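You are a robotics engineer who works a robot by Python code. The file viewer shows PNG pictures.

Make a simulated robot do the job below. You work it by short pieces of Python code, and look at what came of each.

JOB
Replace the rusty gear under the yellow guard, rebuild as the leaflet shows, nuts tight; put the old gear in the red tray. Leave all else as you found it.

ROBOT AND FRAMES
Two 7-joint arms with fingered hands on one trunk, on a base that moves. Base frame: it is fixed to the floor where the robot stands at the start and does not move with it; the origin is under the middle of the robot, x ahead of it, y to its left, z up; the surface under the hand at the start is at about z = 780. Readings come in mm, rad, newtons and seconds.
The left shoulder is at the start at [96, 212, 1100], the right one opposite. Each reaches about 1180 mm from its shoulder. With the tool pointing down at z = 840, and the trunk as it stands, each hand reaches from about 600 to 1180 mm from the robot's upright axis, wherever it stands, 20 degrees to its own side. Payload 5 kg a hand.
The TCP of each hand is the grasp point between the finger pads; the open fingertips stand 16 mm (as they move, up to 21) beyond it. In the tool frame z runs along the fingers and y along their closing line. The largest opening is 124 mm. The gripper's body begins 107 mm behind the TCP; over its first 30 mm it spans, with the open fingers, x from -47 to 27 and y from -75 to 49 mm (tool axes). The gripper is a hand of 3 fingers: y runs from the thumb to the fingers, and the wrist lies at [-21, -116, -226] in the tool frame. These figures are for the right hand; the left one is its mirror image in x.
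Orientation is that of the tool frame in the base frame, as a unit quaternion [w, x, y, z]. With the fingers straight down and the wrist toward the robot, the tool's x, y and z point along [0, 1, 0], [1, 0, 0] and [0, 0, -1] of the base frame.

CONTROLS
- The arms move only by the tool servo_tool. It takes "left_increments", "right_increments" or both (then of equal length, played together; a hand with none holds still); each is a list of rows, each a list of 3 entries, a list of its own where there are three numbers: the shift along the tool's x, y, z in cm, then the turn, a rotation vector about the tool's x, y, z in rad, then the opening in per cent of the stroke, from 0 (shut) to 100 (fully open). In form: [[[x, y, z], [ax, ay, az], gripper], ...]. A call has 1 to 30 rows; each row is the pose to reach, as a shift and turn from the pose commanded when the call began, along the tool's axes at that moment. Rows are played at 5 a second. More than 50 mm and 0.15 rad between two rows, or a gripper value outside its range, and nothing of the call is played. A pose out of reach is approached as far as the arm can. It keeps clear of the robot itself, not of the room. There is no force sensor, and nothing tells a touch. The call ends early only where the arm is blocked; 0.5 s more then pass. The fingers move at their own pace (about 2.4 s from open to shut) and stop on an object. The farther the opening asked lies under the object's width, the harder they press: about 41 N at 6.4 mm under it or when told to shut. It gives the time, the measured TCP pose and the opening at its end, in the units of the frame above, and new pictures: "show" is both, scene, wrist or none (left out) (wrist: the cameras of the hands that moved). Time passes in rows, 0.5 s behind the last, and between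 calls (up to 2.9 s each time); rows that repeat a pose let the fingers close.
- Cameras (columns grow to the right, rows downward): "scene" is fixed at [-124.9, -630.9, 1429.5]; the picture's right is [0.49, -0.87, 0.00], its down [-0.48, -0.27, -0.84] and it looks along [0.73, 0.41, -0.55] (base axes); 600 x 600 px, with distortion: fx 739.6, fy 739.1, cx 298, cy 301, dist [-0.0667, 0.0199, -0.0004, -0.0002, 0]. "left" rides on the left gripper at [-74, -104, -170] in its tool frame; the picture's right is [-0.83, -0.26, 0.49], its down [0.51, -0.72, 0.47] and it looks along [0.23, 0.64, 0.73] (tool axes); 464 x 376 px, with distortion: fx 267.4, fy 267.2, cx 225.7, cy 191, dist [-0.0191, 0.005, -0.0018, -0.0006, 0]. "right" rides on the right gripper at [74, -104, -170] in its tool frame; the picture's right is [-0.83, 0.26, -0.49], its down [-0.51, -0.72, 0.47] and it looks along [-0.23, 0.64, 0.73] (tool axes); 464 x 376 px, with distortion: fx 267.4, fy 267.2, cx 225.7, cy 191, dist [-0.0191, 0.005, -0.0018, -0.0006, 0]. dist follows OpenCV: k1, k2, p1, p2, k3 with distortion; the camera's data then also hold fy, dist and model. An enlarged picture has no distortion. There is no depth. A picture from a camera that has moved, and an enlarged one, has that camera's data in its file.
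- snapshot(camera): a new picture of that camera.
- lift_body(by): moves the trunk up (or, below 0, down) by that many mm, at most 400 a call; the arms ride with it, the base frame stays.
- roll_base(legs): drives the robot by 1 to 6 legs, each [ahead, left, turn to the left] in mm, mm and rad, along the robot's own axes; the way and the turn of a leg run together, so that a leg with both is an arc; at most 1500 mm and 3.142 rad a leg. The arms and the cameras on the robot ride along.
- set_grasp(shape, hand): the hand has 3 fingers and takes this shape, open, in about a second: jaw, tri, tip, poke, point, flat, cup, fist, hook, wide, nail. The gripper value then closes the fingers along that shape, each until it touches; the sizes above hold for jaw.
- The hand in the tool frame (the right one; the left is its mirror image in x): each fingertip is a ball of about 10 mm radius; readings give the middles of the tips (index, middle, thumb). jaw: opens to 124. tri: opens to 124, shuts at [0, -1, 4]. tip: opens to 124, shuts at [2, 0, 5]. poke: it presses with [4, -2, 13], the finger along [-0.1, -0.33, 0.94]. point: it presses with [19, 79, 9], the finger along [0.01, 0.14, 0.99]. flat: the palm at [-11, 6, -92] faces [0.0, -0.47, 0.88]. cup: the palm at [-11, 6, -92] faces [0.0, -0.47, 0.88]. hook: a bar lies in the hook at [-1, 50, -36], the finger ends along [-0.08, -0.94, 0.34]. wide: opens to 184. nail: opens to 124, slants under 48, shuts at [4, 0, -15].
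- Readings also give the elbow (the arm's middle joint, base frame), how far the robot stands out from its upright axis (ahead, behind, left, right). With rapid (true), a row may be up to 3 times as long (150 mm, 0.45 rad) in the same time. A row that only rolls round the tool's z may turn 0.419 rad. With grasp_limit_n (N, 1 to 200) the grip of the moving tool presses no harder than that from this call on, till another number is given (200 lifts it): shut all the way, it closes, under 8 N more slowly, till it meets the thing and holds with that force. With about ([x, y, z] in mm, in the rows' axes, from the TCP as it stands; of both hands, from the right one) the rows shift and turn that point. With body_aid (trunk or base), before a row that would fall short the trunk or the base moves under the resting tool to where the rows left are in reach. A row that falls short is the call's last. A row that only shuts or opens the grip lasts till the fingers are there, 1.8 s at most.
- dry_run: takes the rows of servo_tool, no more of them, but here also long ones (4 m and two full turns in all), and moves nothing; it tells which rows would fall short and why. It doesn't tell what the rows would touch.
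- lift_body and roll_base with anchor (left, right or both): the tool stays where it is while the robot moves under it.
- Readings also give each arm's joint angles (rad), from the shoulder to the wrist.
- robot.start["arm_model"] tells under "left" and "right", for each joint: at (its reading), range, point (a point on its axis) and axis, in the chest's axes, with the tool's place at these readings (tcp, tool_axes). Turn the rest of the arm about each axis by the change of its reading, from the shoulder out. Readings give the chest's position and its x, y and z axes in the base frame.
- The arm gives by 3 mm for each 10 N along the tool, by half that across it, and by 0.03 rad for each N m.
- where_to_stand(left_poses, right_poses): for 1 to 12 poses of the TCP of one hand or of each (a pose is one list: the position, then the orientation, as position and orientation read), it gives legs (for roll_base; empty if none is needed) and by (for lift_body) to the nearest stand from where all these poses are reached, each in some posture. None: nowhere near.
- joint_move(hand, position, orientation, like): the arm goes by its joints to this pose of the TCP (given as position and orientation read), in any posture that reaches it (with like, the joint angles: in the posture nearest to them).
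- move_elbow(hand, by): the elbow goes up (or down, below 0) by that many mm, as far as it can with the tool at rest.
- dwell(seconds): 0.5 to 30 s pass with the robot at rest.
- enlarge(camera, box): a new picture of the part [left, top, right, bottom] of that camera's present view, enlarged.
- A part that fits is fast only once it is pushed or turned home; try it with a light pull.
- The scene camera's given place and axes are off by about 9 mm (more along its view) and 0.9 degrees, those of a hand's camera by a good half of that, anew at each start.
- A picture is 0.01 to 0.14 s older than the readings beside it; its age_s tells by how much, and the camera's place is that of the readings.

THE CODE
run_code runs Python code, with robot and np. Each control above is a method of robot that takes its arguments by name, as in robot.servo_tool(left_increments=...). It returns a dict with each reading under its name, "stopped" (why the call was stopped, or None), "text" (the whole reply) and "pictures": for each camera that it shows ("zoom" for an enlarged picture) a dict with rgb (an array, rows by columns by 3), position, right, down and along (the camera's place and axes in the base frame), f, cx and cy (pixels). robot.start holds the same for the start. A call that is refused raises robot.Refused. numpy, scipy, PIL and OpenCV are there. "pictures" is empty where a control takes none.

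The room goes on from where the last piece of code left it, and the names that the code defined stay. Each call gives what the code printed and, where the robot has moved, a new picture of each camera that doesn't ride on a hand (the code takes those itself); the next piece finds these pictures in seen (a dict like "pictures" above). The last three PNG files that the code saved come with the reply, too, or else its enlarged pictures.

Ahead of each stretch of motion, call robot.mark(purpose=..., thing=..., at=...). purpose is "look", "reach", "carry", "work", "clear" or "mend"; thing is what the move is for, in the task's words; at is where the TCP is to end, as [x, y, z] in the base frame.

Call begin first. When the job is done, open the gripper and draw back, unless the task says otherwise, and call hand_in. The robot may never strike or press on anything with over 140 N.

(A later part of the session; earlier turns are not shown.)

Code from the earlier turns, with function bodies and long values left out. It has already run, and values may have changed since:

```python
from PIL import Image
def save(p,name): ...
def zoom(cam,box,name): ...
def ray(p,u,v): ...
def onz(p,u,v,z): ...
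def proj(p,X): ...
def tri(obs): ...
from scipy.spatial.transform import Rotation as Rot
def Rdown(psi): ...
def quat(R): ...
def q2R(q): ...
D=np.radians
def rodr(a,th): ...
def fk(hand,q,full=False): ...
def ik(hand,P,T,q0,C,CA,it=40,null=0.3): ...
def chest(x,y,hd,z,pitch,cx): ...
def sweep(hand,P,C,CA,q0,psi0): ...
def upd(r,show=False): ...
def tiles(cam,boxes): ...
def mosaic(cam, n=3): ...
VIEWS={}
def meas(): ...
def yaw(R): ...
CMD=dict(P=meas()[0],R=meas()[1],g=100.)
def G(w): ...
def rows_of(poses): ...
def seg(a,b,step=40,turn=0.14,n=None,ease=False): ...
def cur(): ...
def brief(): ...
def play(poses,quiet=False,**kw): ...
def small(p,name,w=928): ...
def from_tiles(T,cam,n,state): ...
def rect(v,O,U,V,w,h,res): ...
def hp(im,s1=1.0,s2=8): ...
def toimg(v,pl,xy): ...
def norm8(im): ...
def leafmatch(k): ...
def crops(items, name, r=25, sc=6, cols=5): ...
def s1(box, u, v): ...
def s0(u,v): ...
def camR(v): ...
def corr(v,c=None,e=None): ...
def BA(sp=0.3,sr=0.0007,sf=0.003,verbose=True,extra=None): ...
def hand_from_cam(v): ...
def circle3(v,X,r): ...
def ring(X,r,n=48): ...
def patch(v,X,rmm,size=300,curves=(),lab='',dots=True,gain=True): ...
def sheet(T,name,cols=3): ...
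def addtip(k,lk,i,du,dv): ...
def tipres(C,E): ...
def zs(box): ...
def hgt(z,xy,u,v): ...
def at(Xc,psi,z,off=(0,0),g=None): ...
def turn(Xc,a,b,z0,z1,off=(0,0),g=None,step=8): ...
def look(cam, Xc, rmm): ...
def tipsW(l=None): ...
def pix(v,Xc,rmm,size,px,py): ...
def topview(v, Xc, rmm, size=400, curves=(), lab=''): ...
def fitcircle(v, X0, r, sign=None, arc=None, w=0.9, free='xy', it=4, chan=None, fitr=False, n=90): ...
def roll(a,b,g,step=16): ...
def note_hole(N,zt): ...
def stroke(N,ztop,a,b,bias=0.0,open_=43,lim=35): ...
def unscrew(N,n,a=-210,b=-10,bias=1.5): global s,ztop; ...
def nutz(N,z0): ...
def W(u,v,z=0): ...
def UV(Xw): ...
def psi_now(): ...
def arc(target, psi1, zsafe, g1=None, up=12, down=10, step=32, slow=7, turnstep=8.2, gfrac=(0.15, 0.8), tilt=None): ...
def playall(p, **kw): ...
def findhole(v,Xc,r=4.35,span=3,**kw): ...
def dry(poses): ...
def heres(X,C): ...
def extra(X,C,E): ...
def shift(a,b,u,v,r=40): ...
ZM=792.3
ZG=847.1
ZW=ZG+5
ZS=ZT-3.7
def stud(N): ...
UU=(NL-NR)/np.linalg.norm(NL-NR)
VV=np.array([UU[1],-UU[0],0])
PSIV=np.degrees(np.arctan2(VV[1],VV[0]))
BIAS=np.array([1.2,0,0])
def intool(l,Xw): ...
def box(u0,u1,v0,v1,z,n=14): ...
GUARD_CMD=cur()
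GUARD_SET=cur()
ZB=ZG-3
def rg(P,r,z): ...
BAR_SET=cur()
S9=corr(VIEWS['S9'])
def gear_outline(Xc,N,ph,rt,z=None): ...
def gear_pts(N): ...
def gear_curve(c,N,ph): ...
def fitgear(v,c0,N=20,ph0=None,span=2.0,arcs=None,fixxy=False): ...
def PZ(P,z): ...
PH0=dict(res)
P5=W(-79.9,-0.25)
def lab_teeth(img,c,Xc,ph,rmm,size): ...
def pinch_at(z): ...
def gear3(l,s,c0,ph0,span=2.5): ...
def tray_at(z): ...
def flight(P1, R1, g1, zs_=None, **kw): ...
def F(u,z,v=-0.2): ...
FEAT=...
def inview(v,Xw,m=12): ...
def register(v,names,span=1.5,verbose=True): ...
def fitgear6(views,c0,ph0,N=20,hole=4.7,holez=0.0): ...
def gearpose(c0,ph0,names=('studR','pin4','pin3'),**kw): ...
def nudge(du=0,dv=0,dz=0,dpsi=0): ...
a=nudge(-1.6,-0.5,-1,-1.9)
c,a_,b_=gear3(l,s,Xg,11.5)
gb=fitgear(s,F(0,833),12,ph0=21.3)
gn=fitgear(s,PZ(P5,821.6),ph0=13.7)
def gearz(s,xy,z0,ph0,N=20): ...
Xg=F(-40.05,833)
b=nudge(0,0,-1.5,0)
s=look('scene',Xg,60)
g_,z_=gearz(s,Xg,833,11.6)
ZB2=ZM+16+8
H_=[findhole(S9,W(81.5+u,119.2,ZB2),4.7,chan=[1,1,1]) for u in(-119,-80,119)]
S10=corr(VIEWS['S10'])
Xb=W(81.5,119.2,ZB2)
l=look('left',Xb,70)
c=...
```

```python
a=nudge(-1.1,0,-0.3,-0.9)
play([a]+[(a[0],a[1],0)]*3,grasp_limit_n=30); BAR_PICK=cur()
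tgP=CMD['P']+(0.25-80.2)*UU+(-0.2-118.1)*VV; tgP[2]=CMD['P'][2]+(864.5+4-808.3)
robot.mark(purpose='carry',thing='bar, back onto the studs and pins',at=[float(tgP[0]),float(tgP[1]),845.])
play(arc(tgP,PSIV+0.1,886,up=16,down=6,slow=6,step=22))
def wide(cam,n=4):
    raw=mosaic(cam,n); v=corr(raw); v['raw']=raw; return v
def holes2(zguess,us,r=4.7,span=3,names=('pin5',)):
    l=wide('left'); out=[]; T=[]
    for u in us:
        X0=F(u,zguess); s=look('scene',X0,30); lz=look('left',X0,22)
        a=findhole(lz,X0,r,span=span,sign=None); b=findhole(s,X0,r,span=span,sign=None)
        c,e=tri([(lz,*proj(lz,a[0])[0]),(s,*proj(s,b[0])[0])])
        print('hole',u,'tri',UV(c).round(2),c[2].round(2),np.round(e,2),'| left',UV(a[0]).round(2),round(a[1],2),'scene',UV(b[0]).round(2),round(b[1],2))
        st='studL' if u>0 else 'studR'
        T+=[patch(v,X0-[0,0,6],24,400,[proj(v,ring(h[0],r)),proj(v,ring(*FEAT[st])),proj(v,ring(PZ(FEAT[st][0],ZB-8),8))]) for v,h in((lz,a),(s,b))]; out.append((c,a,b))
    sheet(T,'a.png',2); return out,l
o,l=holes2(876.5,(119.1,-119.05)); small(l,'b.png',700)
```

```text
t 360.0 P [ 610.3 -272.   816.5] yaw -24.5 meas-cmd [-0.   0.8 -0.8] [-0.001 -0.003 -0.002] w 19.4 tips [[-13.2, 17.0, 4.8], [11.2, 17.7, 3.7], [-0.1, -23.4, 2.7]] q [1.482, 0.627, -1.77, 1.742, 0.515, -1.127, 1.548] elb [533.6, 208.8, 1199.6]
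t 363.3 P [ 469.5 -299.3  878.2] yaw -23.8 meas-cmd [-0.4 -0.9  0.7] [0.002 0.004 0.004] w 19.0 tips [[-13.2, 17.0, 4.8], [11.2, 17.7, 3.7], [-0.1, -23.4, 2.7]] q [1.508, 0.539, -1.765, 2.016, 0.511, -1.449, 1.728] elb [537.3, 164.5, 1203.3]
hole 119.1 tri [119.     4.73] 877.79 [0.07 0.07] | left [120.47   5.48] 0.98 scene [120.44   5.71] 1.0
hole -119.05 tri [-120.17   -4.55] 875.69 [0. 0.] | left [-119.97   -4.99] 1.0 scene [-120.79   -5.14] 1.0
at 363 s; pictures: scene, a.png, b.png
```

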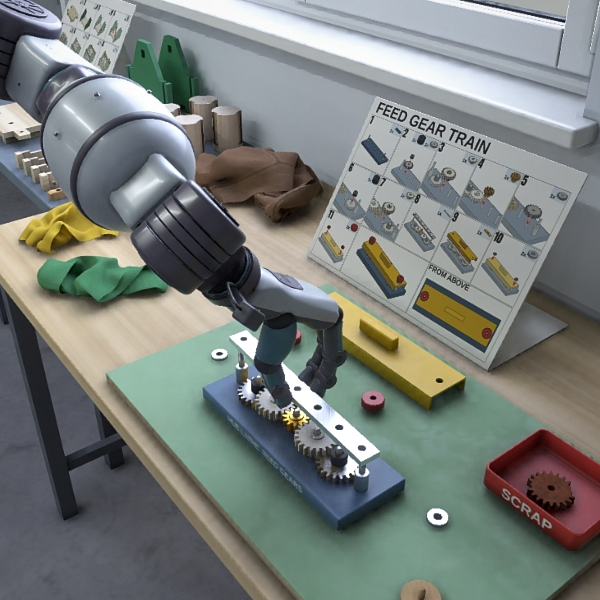

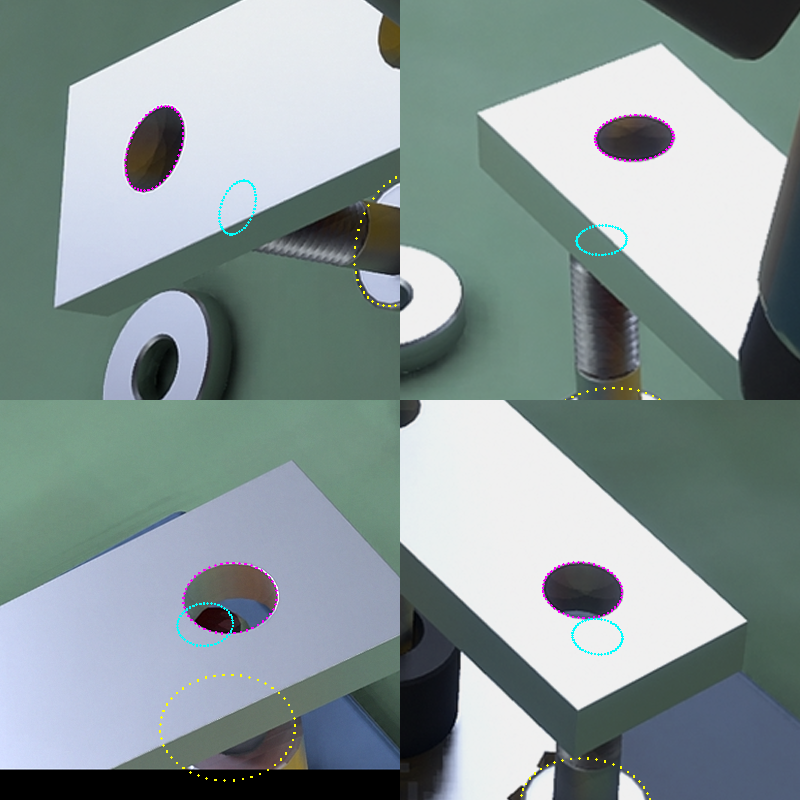

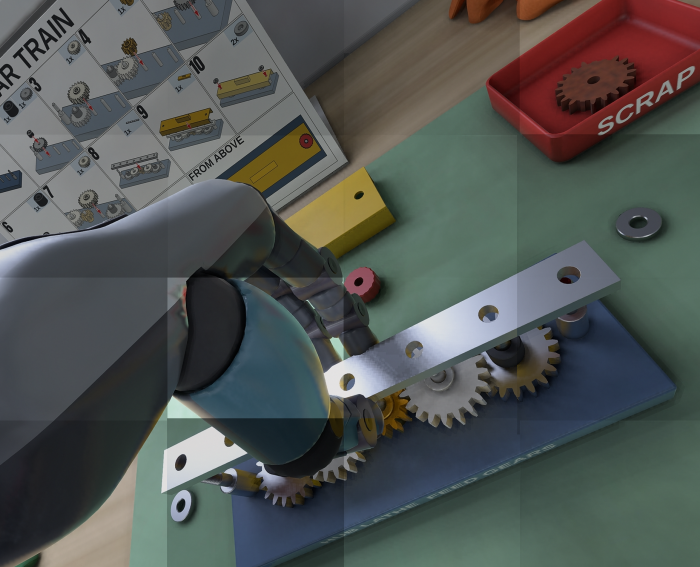

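```python
def nudge6(du=0,dv=0,dz=0,dpsi=0,pitch=0,roll=0):
    Rr=Rot.from_rotvec(D(dpsi)*np.array([0,0,1.])+D(pitch)*VV+D(roll)*UU).as_matrix()
    return (CMD['P']+du*UU+dv*VV+[0,0,dz],Rr@CMD['R'],CMD['g'])
play(seg(cur(),nudge6(0.7,-0.2,-1.8,2.22,-0.5),n=3))
o,l=holes2(875,(119.1,-119.05),span=1.5)
```

```text
t 364.3 P [ 468.6 -298.   875.5] yaw -21.3 meas-cmd [-1.4 -0.3 -0.2] [ 0.002 -0.002 -0.001] w 19.0 tips [[-13.2, 17.0, 4.8], [11.2, 17.7, 3.7], [-0.1, -23.4, 2.7]] q [1.492, 0.539, -1.754, 2.014, 0.504, -1.471, 1.765] elb [532.9, 165.5, 1195.6]
hole 119.1 tri [123.04  -0.21] 872.11 [0.15 0.15] | left [120.12  -1.78] 1.0 scene [119.41  -2.33] 0.99
hole -119.05 tri [-118.64    0.07] 875.32 [0.24 0.24] | left [-118.78    0.52] 1.0 scene [-118.45    0.01] 1.0
at 364 s; pictures: scene, a.png
```

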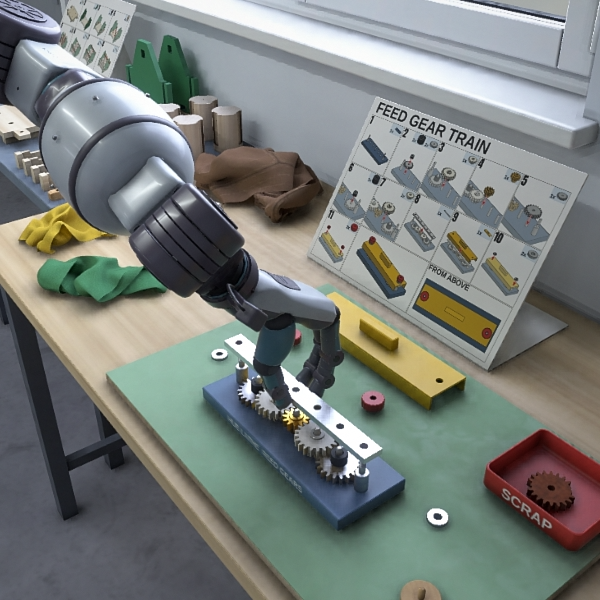

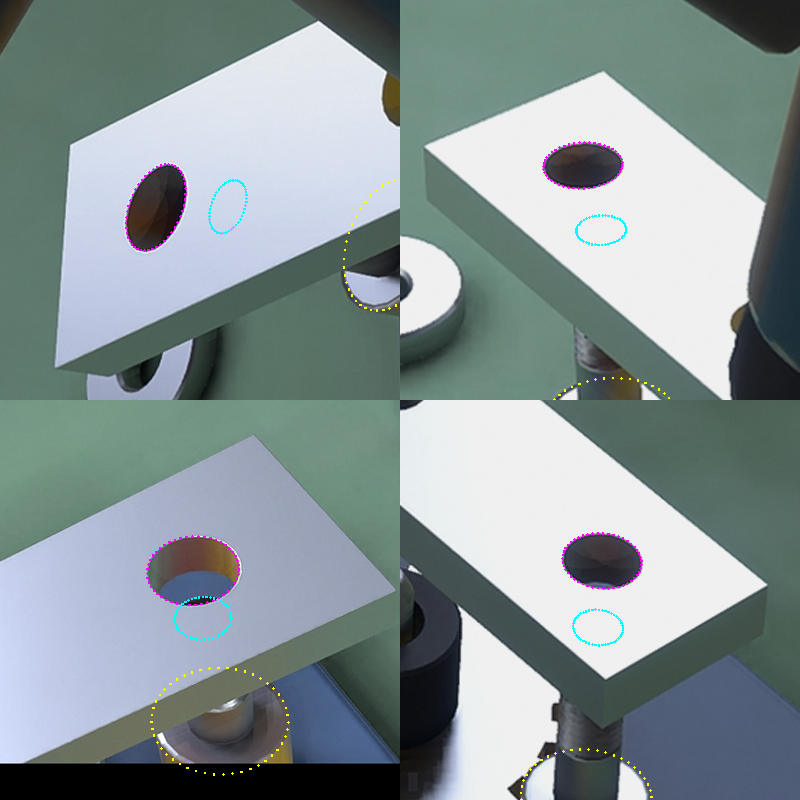

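```python
a=nudge6(-0.2,0.8,-0.5,-0.5,0.1); b=(a[0]+[0,0,-7.5],a[1],a[2])
play(seg(cur(),a,n=2)+seg(a,b,n=4))
def endcheck(zg,r=4.7,name='a.png'):
    T=[]
    for u,st in((119.1,'studL'),(-119.05,'studR')):
        X0=F(u,zg); s=look('scene',X0,30); lz=look('left',X0,22)
        b=findhole(s,X0,r,span=3,sign=None); print(u,'scene',UV(b[0]).round(2),round(b[1],2),'height if on the stud',round(hgt(s,X0,*proj(s,b[0])[0]),2))
        T+=[patch(v,X0-[0,0,3],22,300,[proj(v,ring(X0,r)),proj(v,ring(*FEAT[st]))]) for v in(lz,s)]
    sheet(T,name,4)
endcheck(867)
```

```text
t 365.9 P [ 469.7 -298.   867.2] yaw -22.0 meas-cmd [-0.9  0.2 -0.5] [-0.    -0.     0.002] w 19.0 tips [[-13.2, 17.0, 4.8], [11.2, 17.7, 3.7], [-0.6, -22.7, 3.2]] q [1.482, 0.538, -1.759, 2.004, 0.49, -1.457, 1.756] elb [535.2, 167.4, 1193.0]
119.1 scene [120.02   0.23] 0.79 height if on the stud 867.58
-119.05 scene [-118.75    0.14] 0.79 height if on the stud 867.26
at 366 s; pictures: scene, a.png
```

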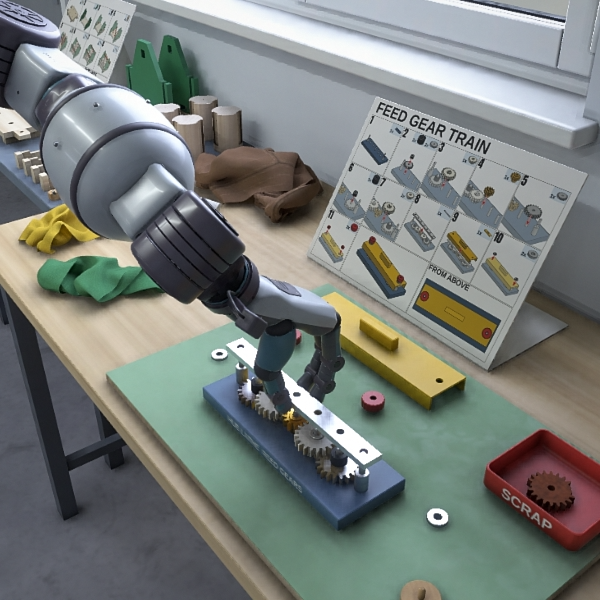

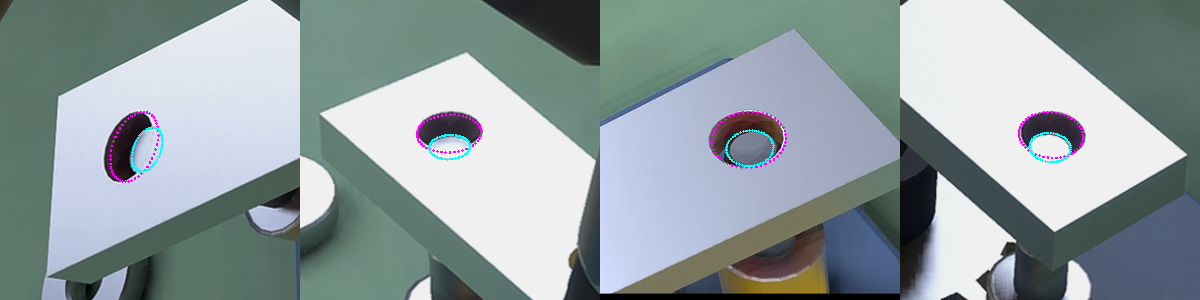

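```python
play(seg(cur(),nudge6(0,0,844.6-CMD['P'][2]),n=9))
endcheck(844.1)
zoom('scene',[200,330,410,540],'c.png');
```

```text
t 368.1 P [ 469.9 -298.9  844.5] yaw -22.0 meas-cmd [-0.7 -0.7 -0.1] [-0.002 -0.001  0.002] w 19.0 tips [[-13.2, 17.0, 4.8], [11.2, 17.7, 3.7], [-0.6, -22.7, 3.2]] q [1.456, 0.529, -1.778, 1.972, 0.457, -1.431, 1.766] elb [530.1, 160.9, 1179.5]
119.1 scene [119.09  -0.41] 0.59 height if on the stud 843.85
-119.05 scene [-119.1     0.48] 0.48 height if on the stud 844.36
at 368 s; pictures: scene, a.png, c.png
```

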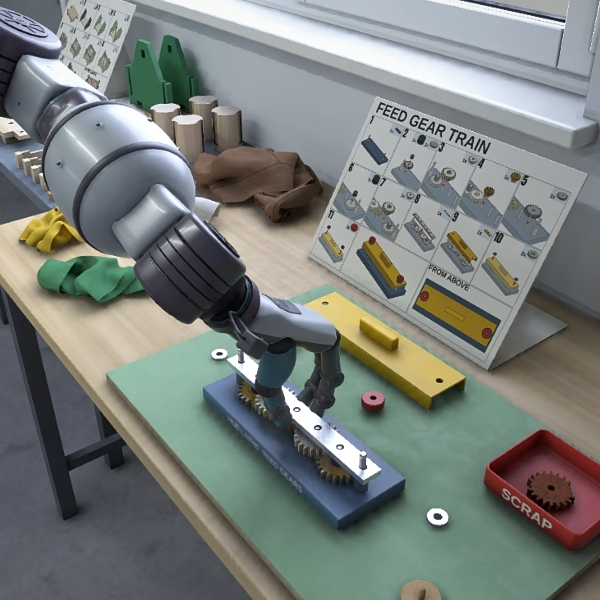

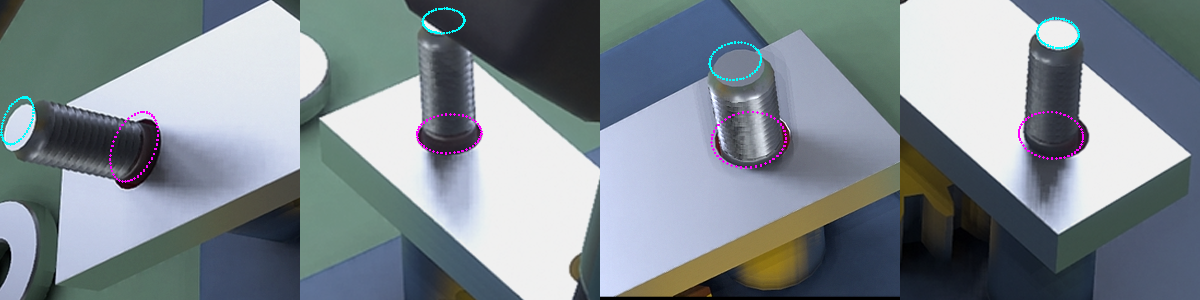

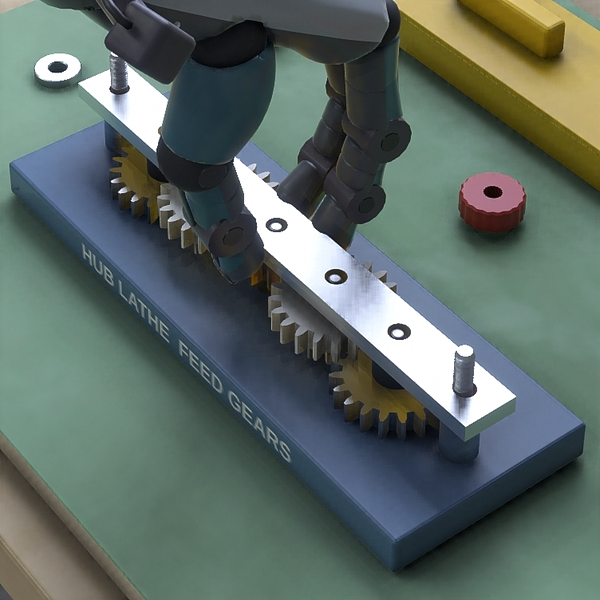

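```python
robot.mark(purpose='clear',thing='bar',at=[float(x) for x in CMD['P']+[0,0,30]])
play([(CMD['P'].copy(),CMD['R'],G(40))]*2,quiet=True)
endcheck(844.1)
ZG2=ZM+22.5
H_=[findhole(S9,W(80+u,205,ZG2),4.9,chan=[1,1,0]) for u in(-119,119)]; print([(UV(c).round(2),q) for c,q in H_])
hc=(UV(H_[0][0])+UV(H_[1][0]))/2; dd=UV(H_[1][0])-UV(H_[0][0]); ga=-np.degrees(np.arctan2(dd[1],dd[0])); print(hc,ga,np.linalg.norm(dd),UV(GUARD_SET[0]))
robot.mark(purpose='reach',thing='yellow guard',at=[float(x) for x in GUARD_SET[0]])
play(arc(GUARD_SET[0]+[0,0,0.3],PSIV+ga,884,g1=G(30),up=24,down=24,slow=12,step=32))
Xb=W(80,205,ZG2+15); l=look('left',Xb,60); s=look('scene',Xb,60)
sheet([patch(v,Xb,55,450,[circle3(v,t,10) for t in tipsW(l)]) for v in(l,s)],'b.png',2)
```

```text
119.1 scene [119.15  -0.65] 0.6 height if on the stud 843.79
-119.05 scene [-119.07    0.06] 0.53 height if on the stud 844.09
[(array([-41.03, 205.56]), 0.5), (array([198.58, 203.42]), 0.36666666666666664)]
[ 78.77242761 204.48806952] 0.5105397571458669 239.6227770723099 [ 80.48268843 206.5986331 ]
t 372.8 P [ 687.3 -306.3  832.3] yaw -23.0 meas-cmd [-1.8  0.5  0. ] [ 0.001  0.003 -0.004] w 28.1 tips [[-11.5, 25.5, 4.8], [12.0, 24.2, 5.0], [-0.1, -25.2, 3.8]] q [1.524, 0.553, -1.738, 1.525, 0.63, -1.045, 1.426] elb [540.0, 172.7, 1208.5]
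at 373 s; pictures: scene, a.png, b.png
```

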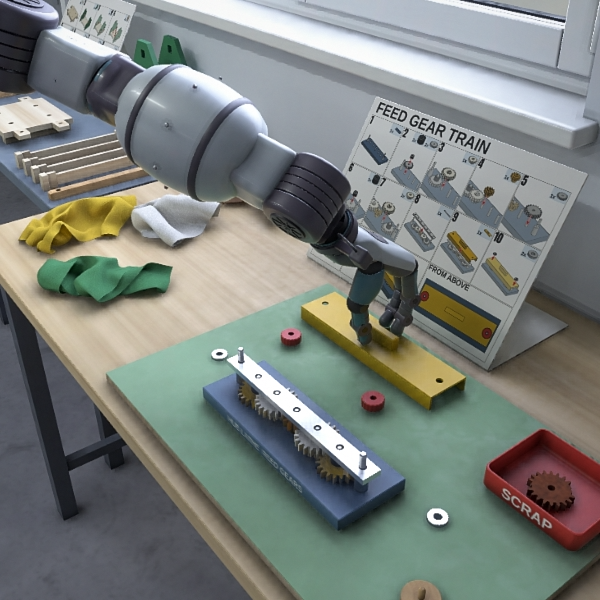

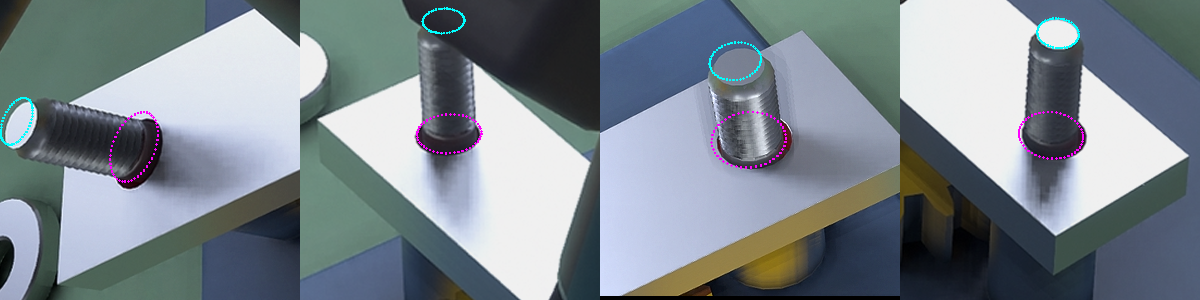

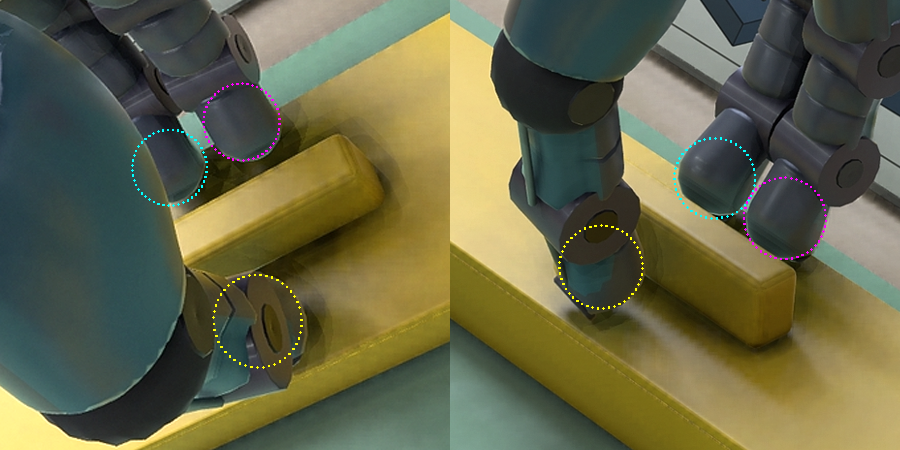

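```python
play([(CMD['P'].copy(),CMD['R'],0)]*3,grasp_limit_n=30)
tgP=GUARD_CMD[0].copy(); tgP[2]=889.5
robot.mark(purpose='carry',thing='yellow guard, back onto the studs',at=[float(x) for x in GUARD_CMD[0]])
play(arc(tgP,PSIV+0.3,920,up=24,down=20,slow=8,step=26))
def holes_pair(zg,r,span=3):
    T=[];res=[]
    for u,st in((119.1,'studL'),(-119.05,'studR')):
        X0=F(u,zg); s=look('scene',X0,30); lz=look('left',X0,22)
        a=findhole(lz,X0,r,span=span,sign=None); b=findhole(s,X0,r,span=span,sign=None); res.append((lz,s,a,b))
        print(u,'left',UV(a[0]).round(2),round(a[1],2),'scene',UV(b[0]).round(2),round(b[1],2))
        T+=[patch(v,X0,24,300,[proj(v,ring(h[0],r)),proj(v,ring(*FEAT[st]))]) for v,h in((lz,a),(s,b))]
    sheet(T,'a.png',4)
    lz,s,a,b=res[1]; cR,e=tri([(lz,*proj(lz,a[0])[0]),(s,*proj(s,b[0])[0])])
    lz,s,a,b=res[0]; o_,d_=ray(s,*proj(s,b[0])[0]); ts=np.linspace(-10,10,2001)+np.linalg.norm(b[0]-o_); Q=o_+ts[:,None]*d_
    cL=Q[np.argmin(np.abs(np.linalg.norm(Q-cR,axis=1)-238.2))]
    print('R',UV(cR).round(2),cR[2].round(2),np.round(e,2),'L',UV(cL).round(2),cL[2].round(2),'L by hand cam',UV(onz(lz,*proj(lz,a[0])[0],cL[2])).round(2))
    return cL,cR
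cL,cR=holes_pair(872,4.9)
```

```text
t 374.3 P [ 686.9 -307.8  831.4] yaw -23.0 meas-cmd [-2.2 -1.  -0.9] [-0.001  0.002 -0.004] w 7.6 tips [[-10.5, 12.6, 4.9], [12.2, 13.6, 4.3], [0.0, -15.4, 3.1]] q [1.522, 0.553, -1.738, 1.527, 0.63, -1.045, 1.426] elb [541.6, 172.4, 1210.9]
t 378.3 P [ 468.9 -299.5  889.4] yaw -23.5 meas-cmd [-0.4 -1.9 -0.1] [-0.002  0.003  0.002] w 7.4 tips [[-10.5, 12.6, 4.9], [12.8, 12.7, 3.9], [0.0, -15.4, 3.1]] q [1.531, 0.541, -1.768, 2.033, 0.529, -1.463, 1.738] elb [539.9, 162.4, 1213.4]
119.1 left [117.77   1.6 ] 0.48 scene [118.64   1.58] 0.47
-119.05 left [-121.28   -0.7 ] 0.63 scene [-122.21   -1.34] 0.47
R [-121.45   -0.4 ] 871.03 [0.19 0.19] L [116.74   0.39] 873.62 L by hand cam [116.19   0.74]
at 378 s; pictures: scene, a.png
```

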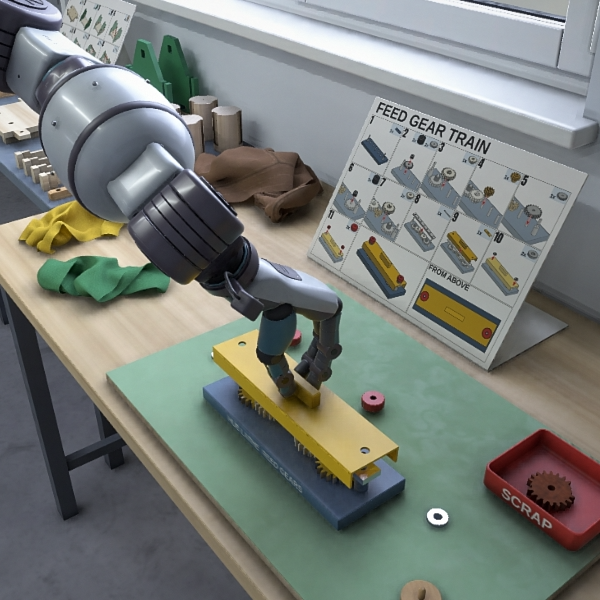

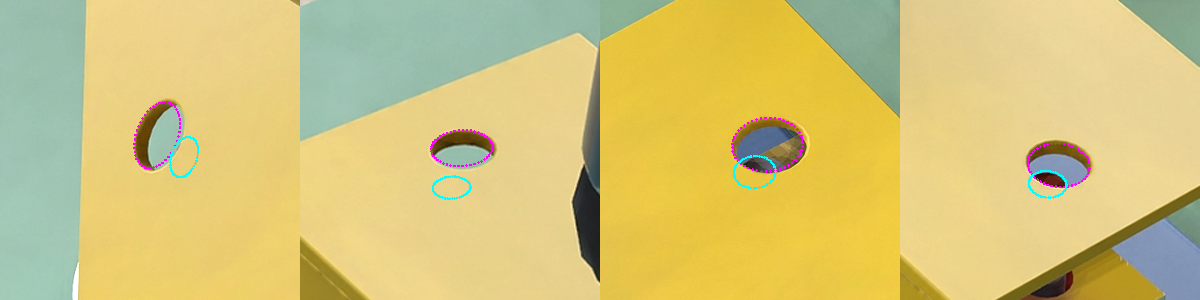

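```python
cL,cR=holes_pair(872,5.2,span=3)
```

```text
119.1 left [117.39   1.46] 0.94 scene [118.28   1.53] 0.99
-119.05 left [-121.52   -0.81] 0.77 scene [-121.84   -1.13] 0.99
R [-121.57   -0.75] 871.66 [0.11 0.11] L [116.62   0.49] 873.41 L by hand cam [116.01   0.71]
at 378 s; pictures: a.png
```

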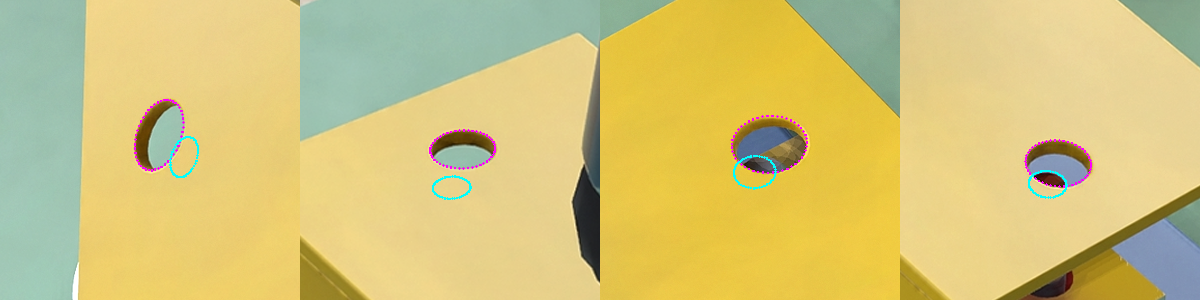

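```python
a=nudge6(2.7,-0.05,-1.5,0.25,-0.25); b=(a[0]+[0,0,-8.5],a[1],a[2])
play(seg(cur(),a,n=2)+seg(a,b,n=4))
endcheck(862.5,5.2)
```

```text
t 379.9 P [ 468.5 -294.7  879. ] yaw -23.0 meas-cmd [-1.8  0.4 -0.5] [ 0.003 -0.001 -0.003] w 7.4 tips [[-10.5, 12.6, 4.9], [12.8, 12.7, 3.9], [0.0, -15.4, 3.1]] q [1.511, 0.548, -1.768, 2.025, 0.515, -1.45, 1.745] elb [540.4, 168.1, 1203.8]
119.1 scene [120.54  -1.16] 0.8 height if on the stud 862.87
-119.05 scene [-118.57   -0.62] 0.68 height if on the stud 862.38
at 380 s; pictures: scene, a.png
```

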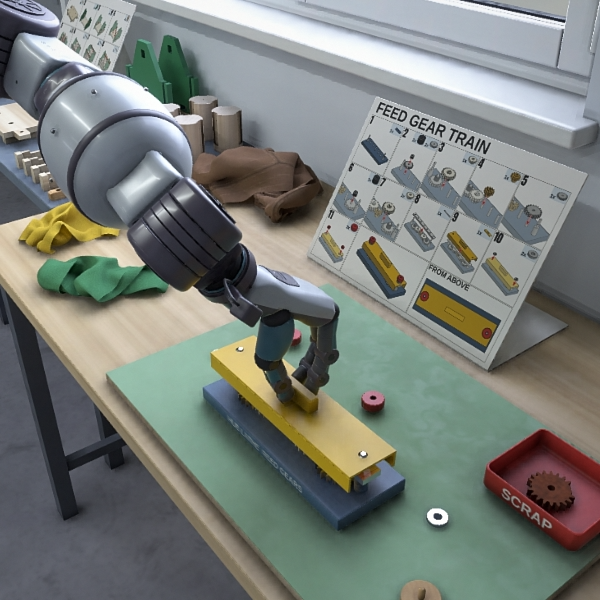

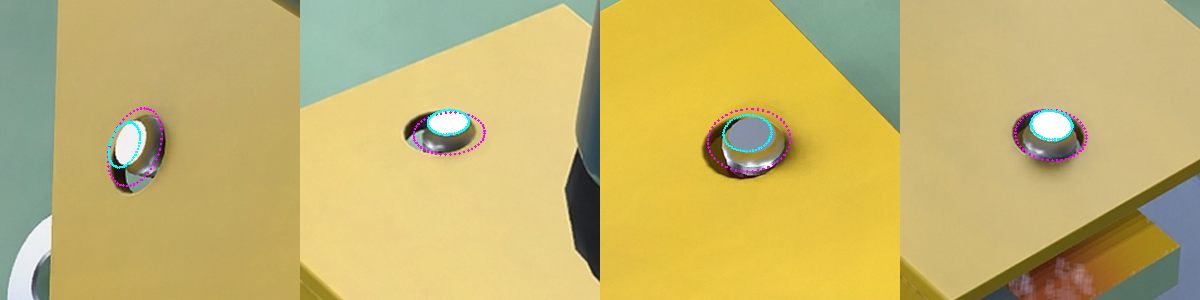

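```python
a=nudge6(-0.6,0.7,-3,-0.1); b=(a[0]+[0,0,-13.2],a[1],a[2])
play(seg(cur(),a,n=1)+seg(a,b,n=5))
endcheck(847.1,5.2,'b.png')
robot.mark(purpose='clear',thing='yellow guard',at=[float(x) for x in CMD['P']+[0,0,30]])
play([(CMD['P'].copy(),CMD['R'],G(32))]*2,quiet=True)
endcheck(847.1,5.2)
for nm,Xw in(('w1',W(-192,48,ZM+5)),('w2',W(206,18,ZM+5))):
    c=findhole(S10,Xw,5.0,span=4.5,sign=None); print(nm,UV(c[0]).round(2),c[1]); globals()[nm.upper()+'X']=c[0]
Image.fromarray(np.hstack([patch(S10,c,25,300,[proj(S10,ring(c,5)),proj(S10,ring(c,12))]) for c in(W1X,W2X)])).save('c.png')
```

```text
t 381.3 P [ 470.1 -296.5  865.2] yaw -23.0 meas-cmd [-0.6 -0.5  1.9] [ 0.003 -0.001 -0.005] w 7.0 tips [[-13.0, 12.4, 5.5], [11.6, 13.6, 4.4], [0.0, -15.4, 3.1]] q [1.499, 0.541, -1.784, 2.005, 0.497, -1.435, 1.754] elb [537.4, 166.9, 1197.7]
119.1 scene [121.48   2.64] 0.51 height if on the stud 849.58
-119.05 scene [-118.66   -0.46] 0.64 height if on the stud 847.02
119.1 scene [119.28   0.43] 0.54 height if on the stud 847.3
-119.05 scene [-119.02   -1.08] 0.64 height if on the stud 846.33
w1 [-191.8    48.25] 0.7
w2 [205.45  17.19] 0.8444444444444444
at 383 s; pictures: scene, b.png, a.png, c.png
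```

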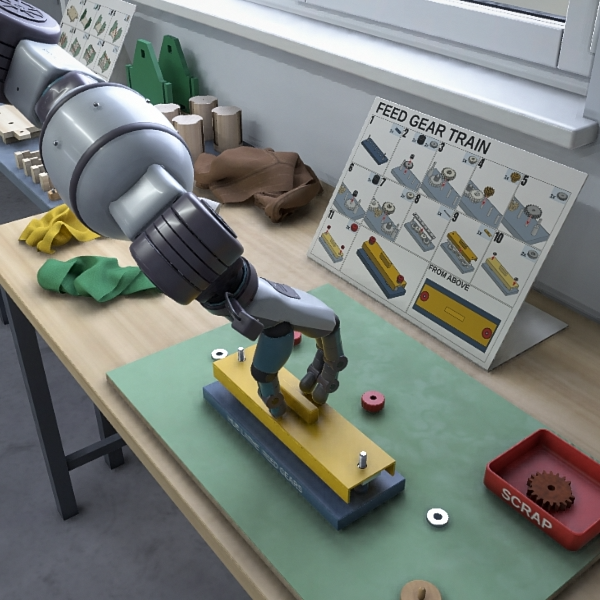

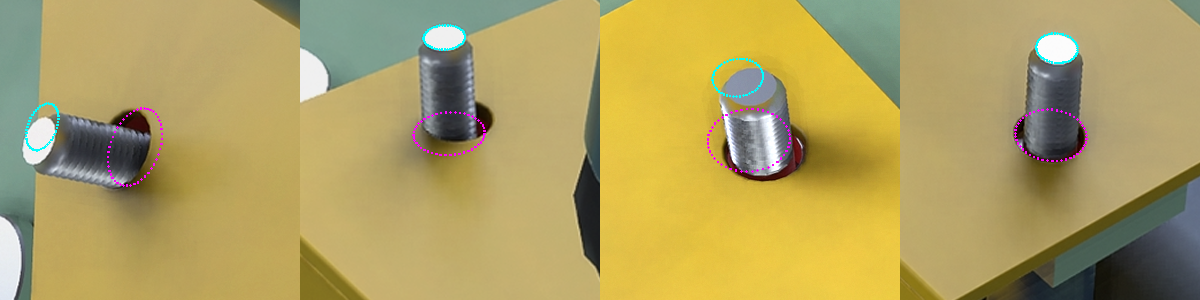

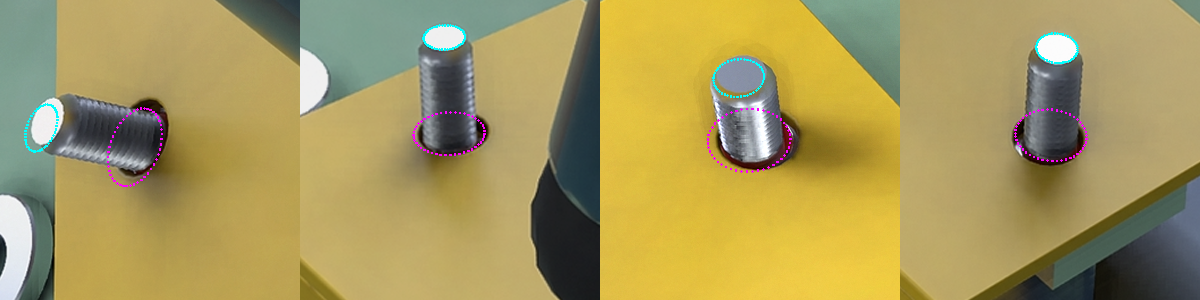

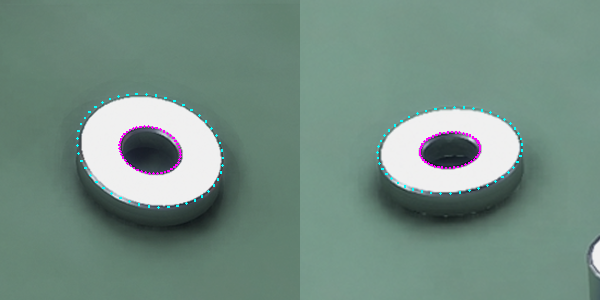

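```python
OFFW=(-3.6,-2.2)
tg=at(W1X,PSIV,792.5,OFFW)
robot.mark(purpose='reach',thing='right washer',at=[float(x) for x in tg[0]])
t1=at(W1X,PSIV,862,OFFW)
play(arc(t1[0]+BIAS,PSIV,895,up=26,down=0,slow=13,step=32),quiet=True)
upd(robot.set_grasp(shape='nail',hand='left')); CMD['g']=100.
t2=(tg[0]+BIAS,tg[1],G(36)); mid=(t2[0]+[0,0,32],tg[1],G(36))
play(seg((CMD['P'],CMD['R'],G(36)),mid,n=8)+seg(mid,t2,n=4))
l=look('left',W1X,45); s=look('scene',W1X,45)
c=findhole(l,W1X,5.0,sign=None); print(c[1],UV(c[0]),intool(l,c[0]).round(2))
sheet([patch(v,W1X,40,450,[circle3(v,t,10) for t in tipsW(l)[::2]]+[proj(v,ring(c[0],12)),proj(v,ring(c[0],5))]) for v in(l,s)],'a.png',2)
```

```text
t 389.2 P [ 438.5 -490.   790.7] yaw -23.5 meas-cmd [-0.8  0.  -1.8] [-0.002 -0.001 -0.004] w 35.3 tips [[-4.4, 27.3, -13.9], [13.7, -4.1, -56.4], [-2.9, -28.9, -17.0]] q [1.414, 0.117, -1.773, 1.487, 0.501, -1.349, 1.719] elb [474.3, -22.0, 1146.6]
0.6 [-192.37231735   46.86936191] [-4.35 -3.21 -6.85]
at 389 s; pictures: scene, a.png
```

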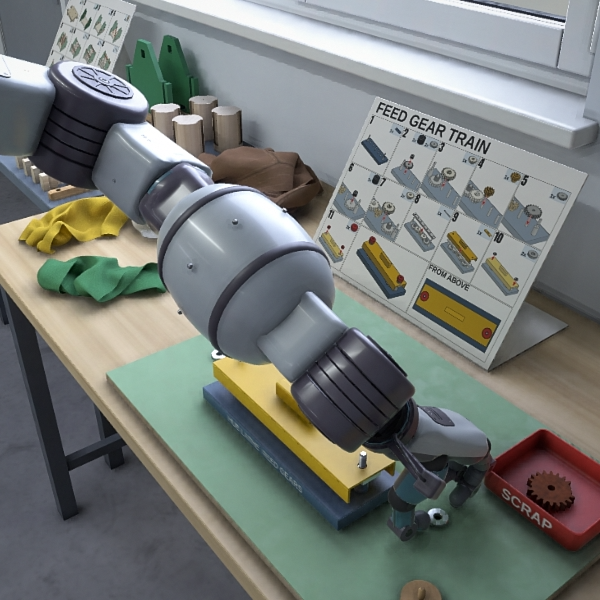

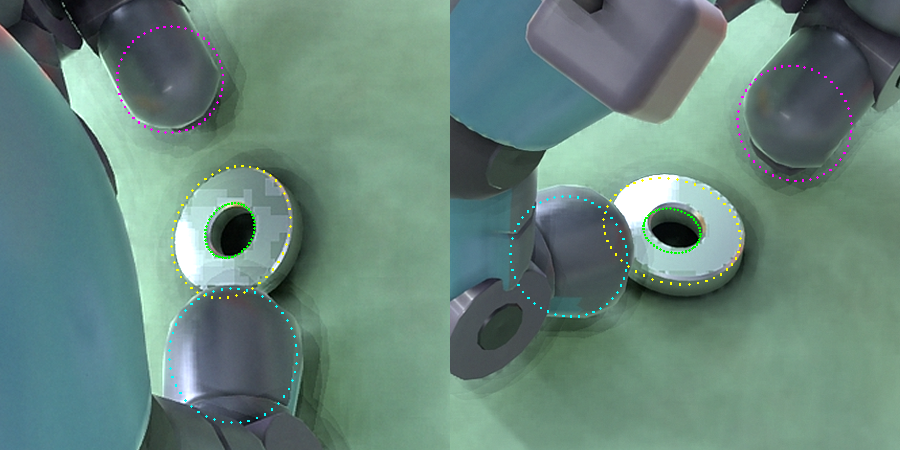

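```python
P=CMD['P'].copy(); P[2]=785.7
play(seg(cur(),(P,CMD['R'],CMD['g']),n=2)+[(P,CMD['R'],0)]*4,grasp_limit_n=5)
SRx=FEAT['studR'][0]; SLx=FEAT['studL'][0]
tg=at(SRx,PSIV,866,(-3.8,-3.0))
robot.mark(purpose='carry',thing='right washer, onto the right stud',at=[float(tg[0][0]),float(tg[0][1]),844.])
play(arc(tg[0]+[0.8,0,0],PSIV,878,up=40,down=4,slow=8,step=22))
def washer_view(S,zg,name='a.png',rmm=24):
    X0=PZ(S,zg); l=look('left',X0,40); s=look('scene',X0,35)
    Image.fromarray(np.hstack([patch(v,X0-[0,0,4],rmm,560,[proj(v,ring(X0,5)),proj(v,ring(PZ(S,ZS),3)),proj(v,ring(X0,12)),proj(v,ring(PZ(S,ZG),4))]) for v in(l,s)])).save(name); return l,s,X0
l,s,X0=washer_view(SRx,875)
```

```text
t 392.2 P [ 439.  -490.6  786.8] yaw -23.5 meas-cmd [-0.3 -0.6  1.1] [-0.008 -0.003 -0.004] w 13.9 tips [[-4.2, 15.6, -13.5], [13.3, -4.6, -65.8], [-3.1, -23.4, -15.8]] q [1.421, 0.113, -1.787, 1.485, 0.503, -1.339, 1.733] elb [472.7, -23.8, 1147.9]
t 395.4 P [ 423.3 -404.6  865.7] yaw -23.7 meas-cmd [-1.4 -0.8 -0.3] [ 0.002  0.001 -0.001] w 13.0 tips [[-6.3, 14.0, -14.1], [13.0, -3.0, -68.6], [-2.4, -21.8, -16.2]] q [1.491, 0.293, -1.758, 1.831, 0.538, -1.497, 1.772] elb [516.8, 49.8, 1181.0]
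at 395 s; pictures: scene, a.png
```

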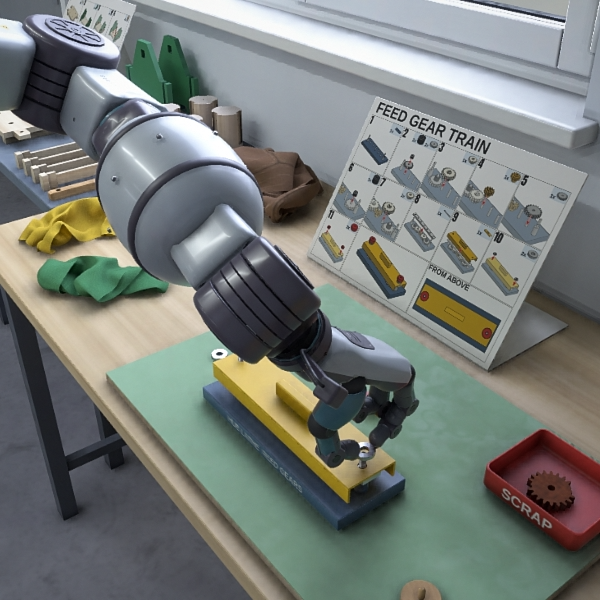

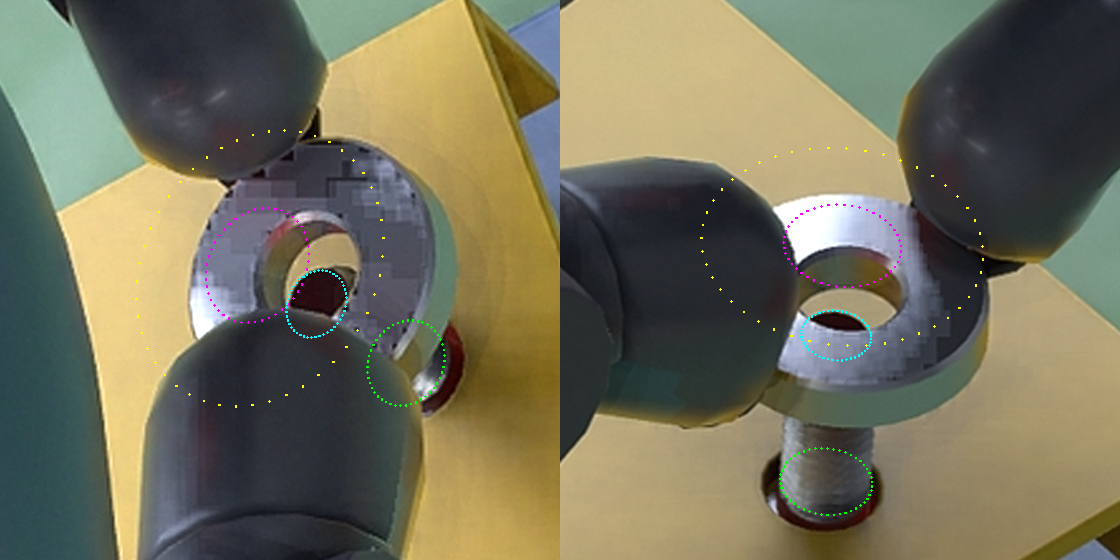

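```python
def wtri(l,s,X0,pl,ps,rmm=24):
    c,e=tri([(l,*pix(l,X0-[0,0,4],rmm,560,*pl)),(s,*pix(s,X0-[0,0,4],rmm,560,*ps))]); return c,e
c,e=wtri(l,s,X0,(306-5,268+2),(291,289)); print(UV(c)-UV(SRx),c[2],e)
```

```text
[-2.89454452 -1.35089272] 873.0082954756803 [0.07721657214997908, 0.07721657215014228]
at 395 s; pictures: none, as the robot has not moved
```

```python
a=nudge(2.8,1.3,-1); b=(a[0]+[0,0,-8],a[1],a[2])
play(seg(cur(),a,n=2)+seg(a,b,n=4))
l,s,X0=washer_view(SRx,864)
```

```text
t 396.8 P [ 427.4 -400.9  855.8] yaw -23.7 meas-cmd [ 0.4  0.9 -1.2] [ 0.002  0.001 -0.001] w 13.0 tips [[-6.3, 14.0, -14.1], [13.0, -3.0, -68.6], [-2.4, -21.8, -16.2]] q [1.478, 0.298, -1.763, 1.822, 0.525, -1.485, 1.77] elb [514.7, 53.7, 1178.3]
at 397 s; pictures: scene, a.png
```

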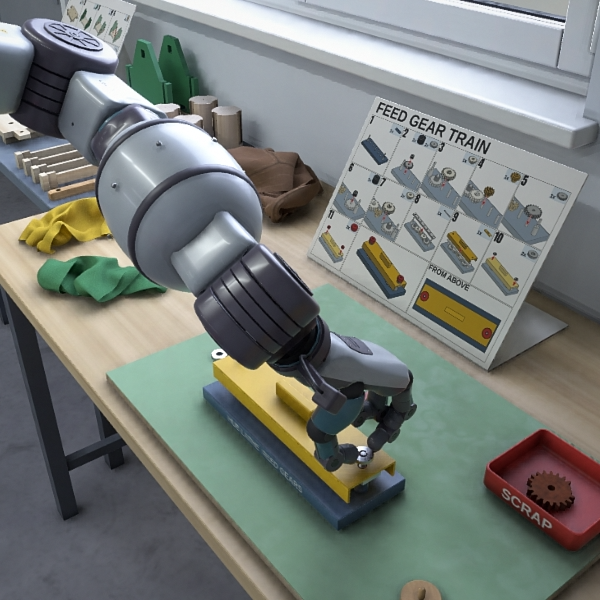

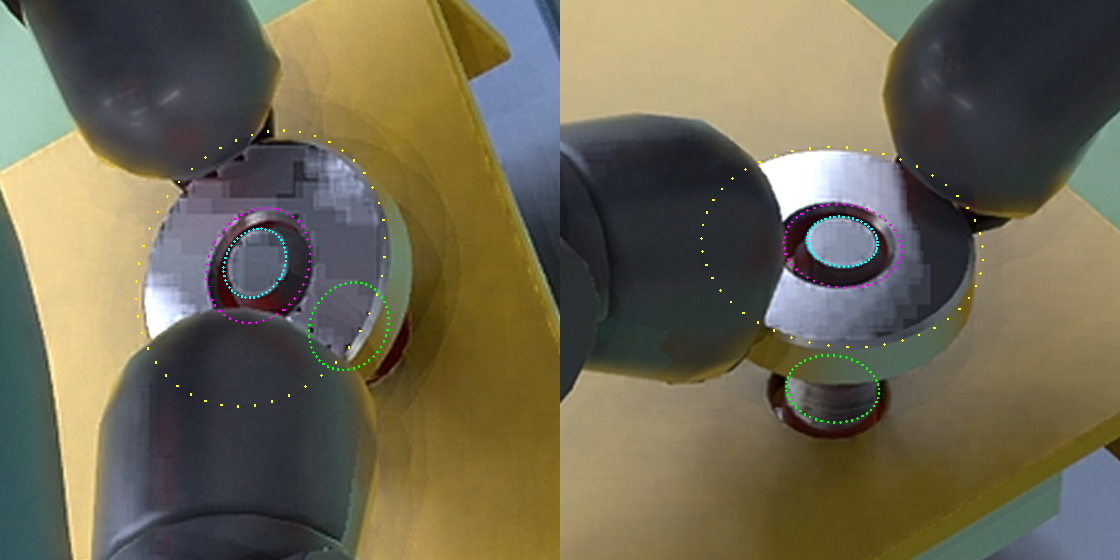

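```python
play(seg(cur(),nudge(-0.2,0.2,-11.6),n=4),quiet=True)
robot.mark(purpose='clear',thing='right washer',at=[float(x) for x in CMD['P']+[0,0,30]])
play([(CMD['P'].copy(),CMD['R'],G(36))])
washer_view(SRx,ZW,'b.png')
tg=at(W2X,PSIV,792.8,(-3.8,-2.4))
robot.mark(purpose='reach',thing='left washer',at=[float(x) for x in tg[0]])
play(arc(tg[0]+[1.5,-0.5,0],PSIV,886,up=24,down=50,slow=13,step=36))
l=look('left',W2X,45); s=look('scene',W2X,45)
c=findhole(l,W2X,4.8,sign=None); print(c[1],UV(c[0]),intool(l,c[0]).round(2))
sheet([patch(v,W2X,40,450,[circle3(v,t,10) for t in tipsW(l)[::2]]+[proj(v,ring(c[0],12)),proj(v,ring(c[0],5))]) for v in(l,s)],'a.png',2)
```

```text
t 399.3 P [ 426.2 -402.4  845. ] yaw -23.7 meas-cmd [-0.9 -0.3 -0.4] [ 0.002  0.001 -0.001] w 36.9 tips [[-3.4, 27.6, -13.7], [13.7, -3.5, -57.2], [-3.8, -30.0, -16.1]] q [1.473, 0.293, -1.777, 1.806, 0.515, -1.47, 1.777] elb [509.0, 52.1, 1177.2]
t 403.4 P [ 570.7 -115.   792.3] yaw -23.7 meas-cmd [-0.5 -0.8 -0.5] [ 0.002  0.001 -0.001] w 36.4 tips [[-3.4, 27.6, -13.7], [13.7, -3.5, -57.2], [-2.0, -28.7, -17.1]] q [1.428, 0.922, -1.855, 2.007, 0.344, -1.093, 1.635] elb [504.0, 348.0, 1212.5]
0.5777777777777777 [204.97574572  16.72249129] [-3.49 -3.39 -5.69]
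at 403 s; pictures: scene, b.png, a.png
```

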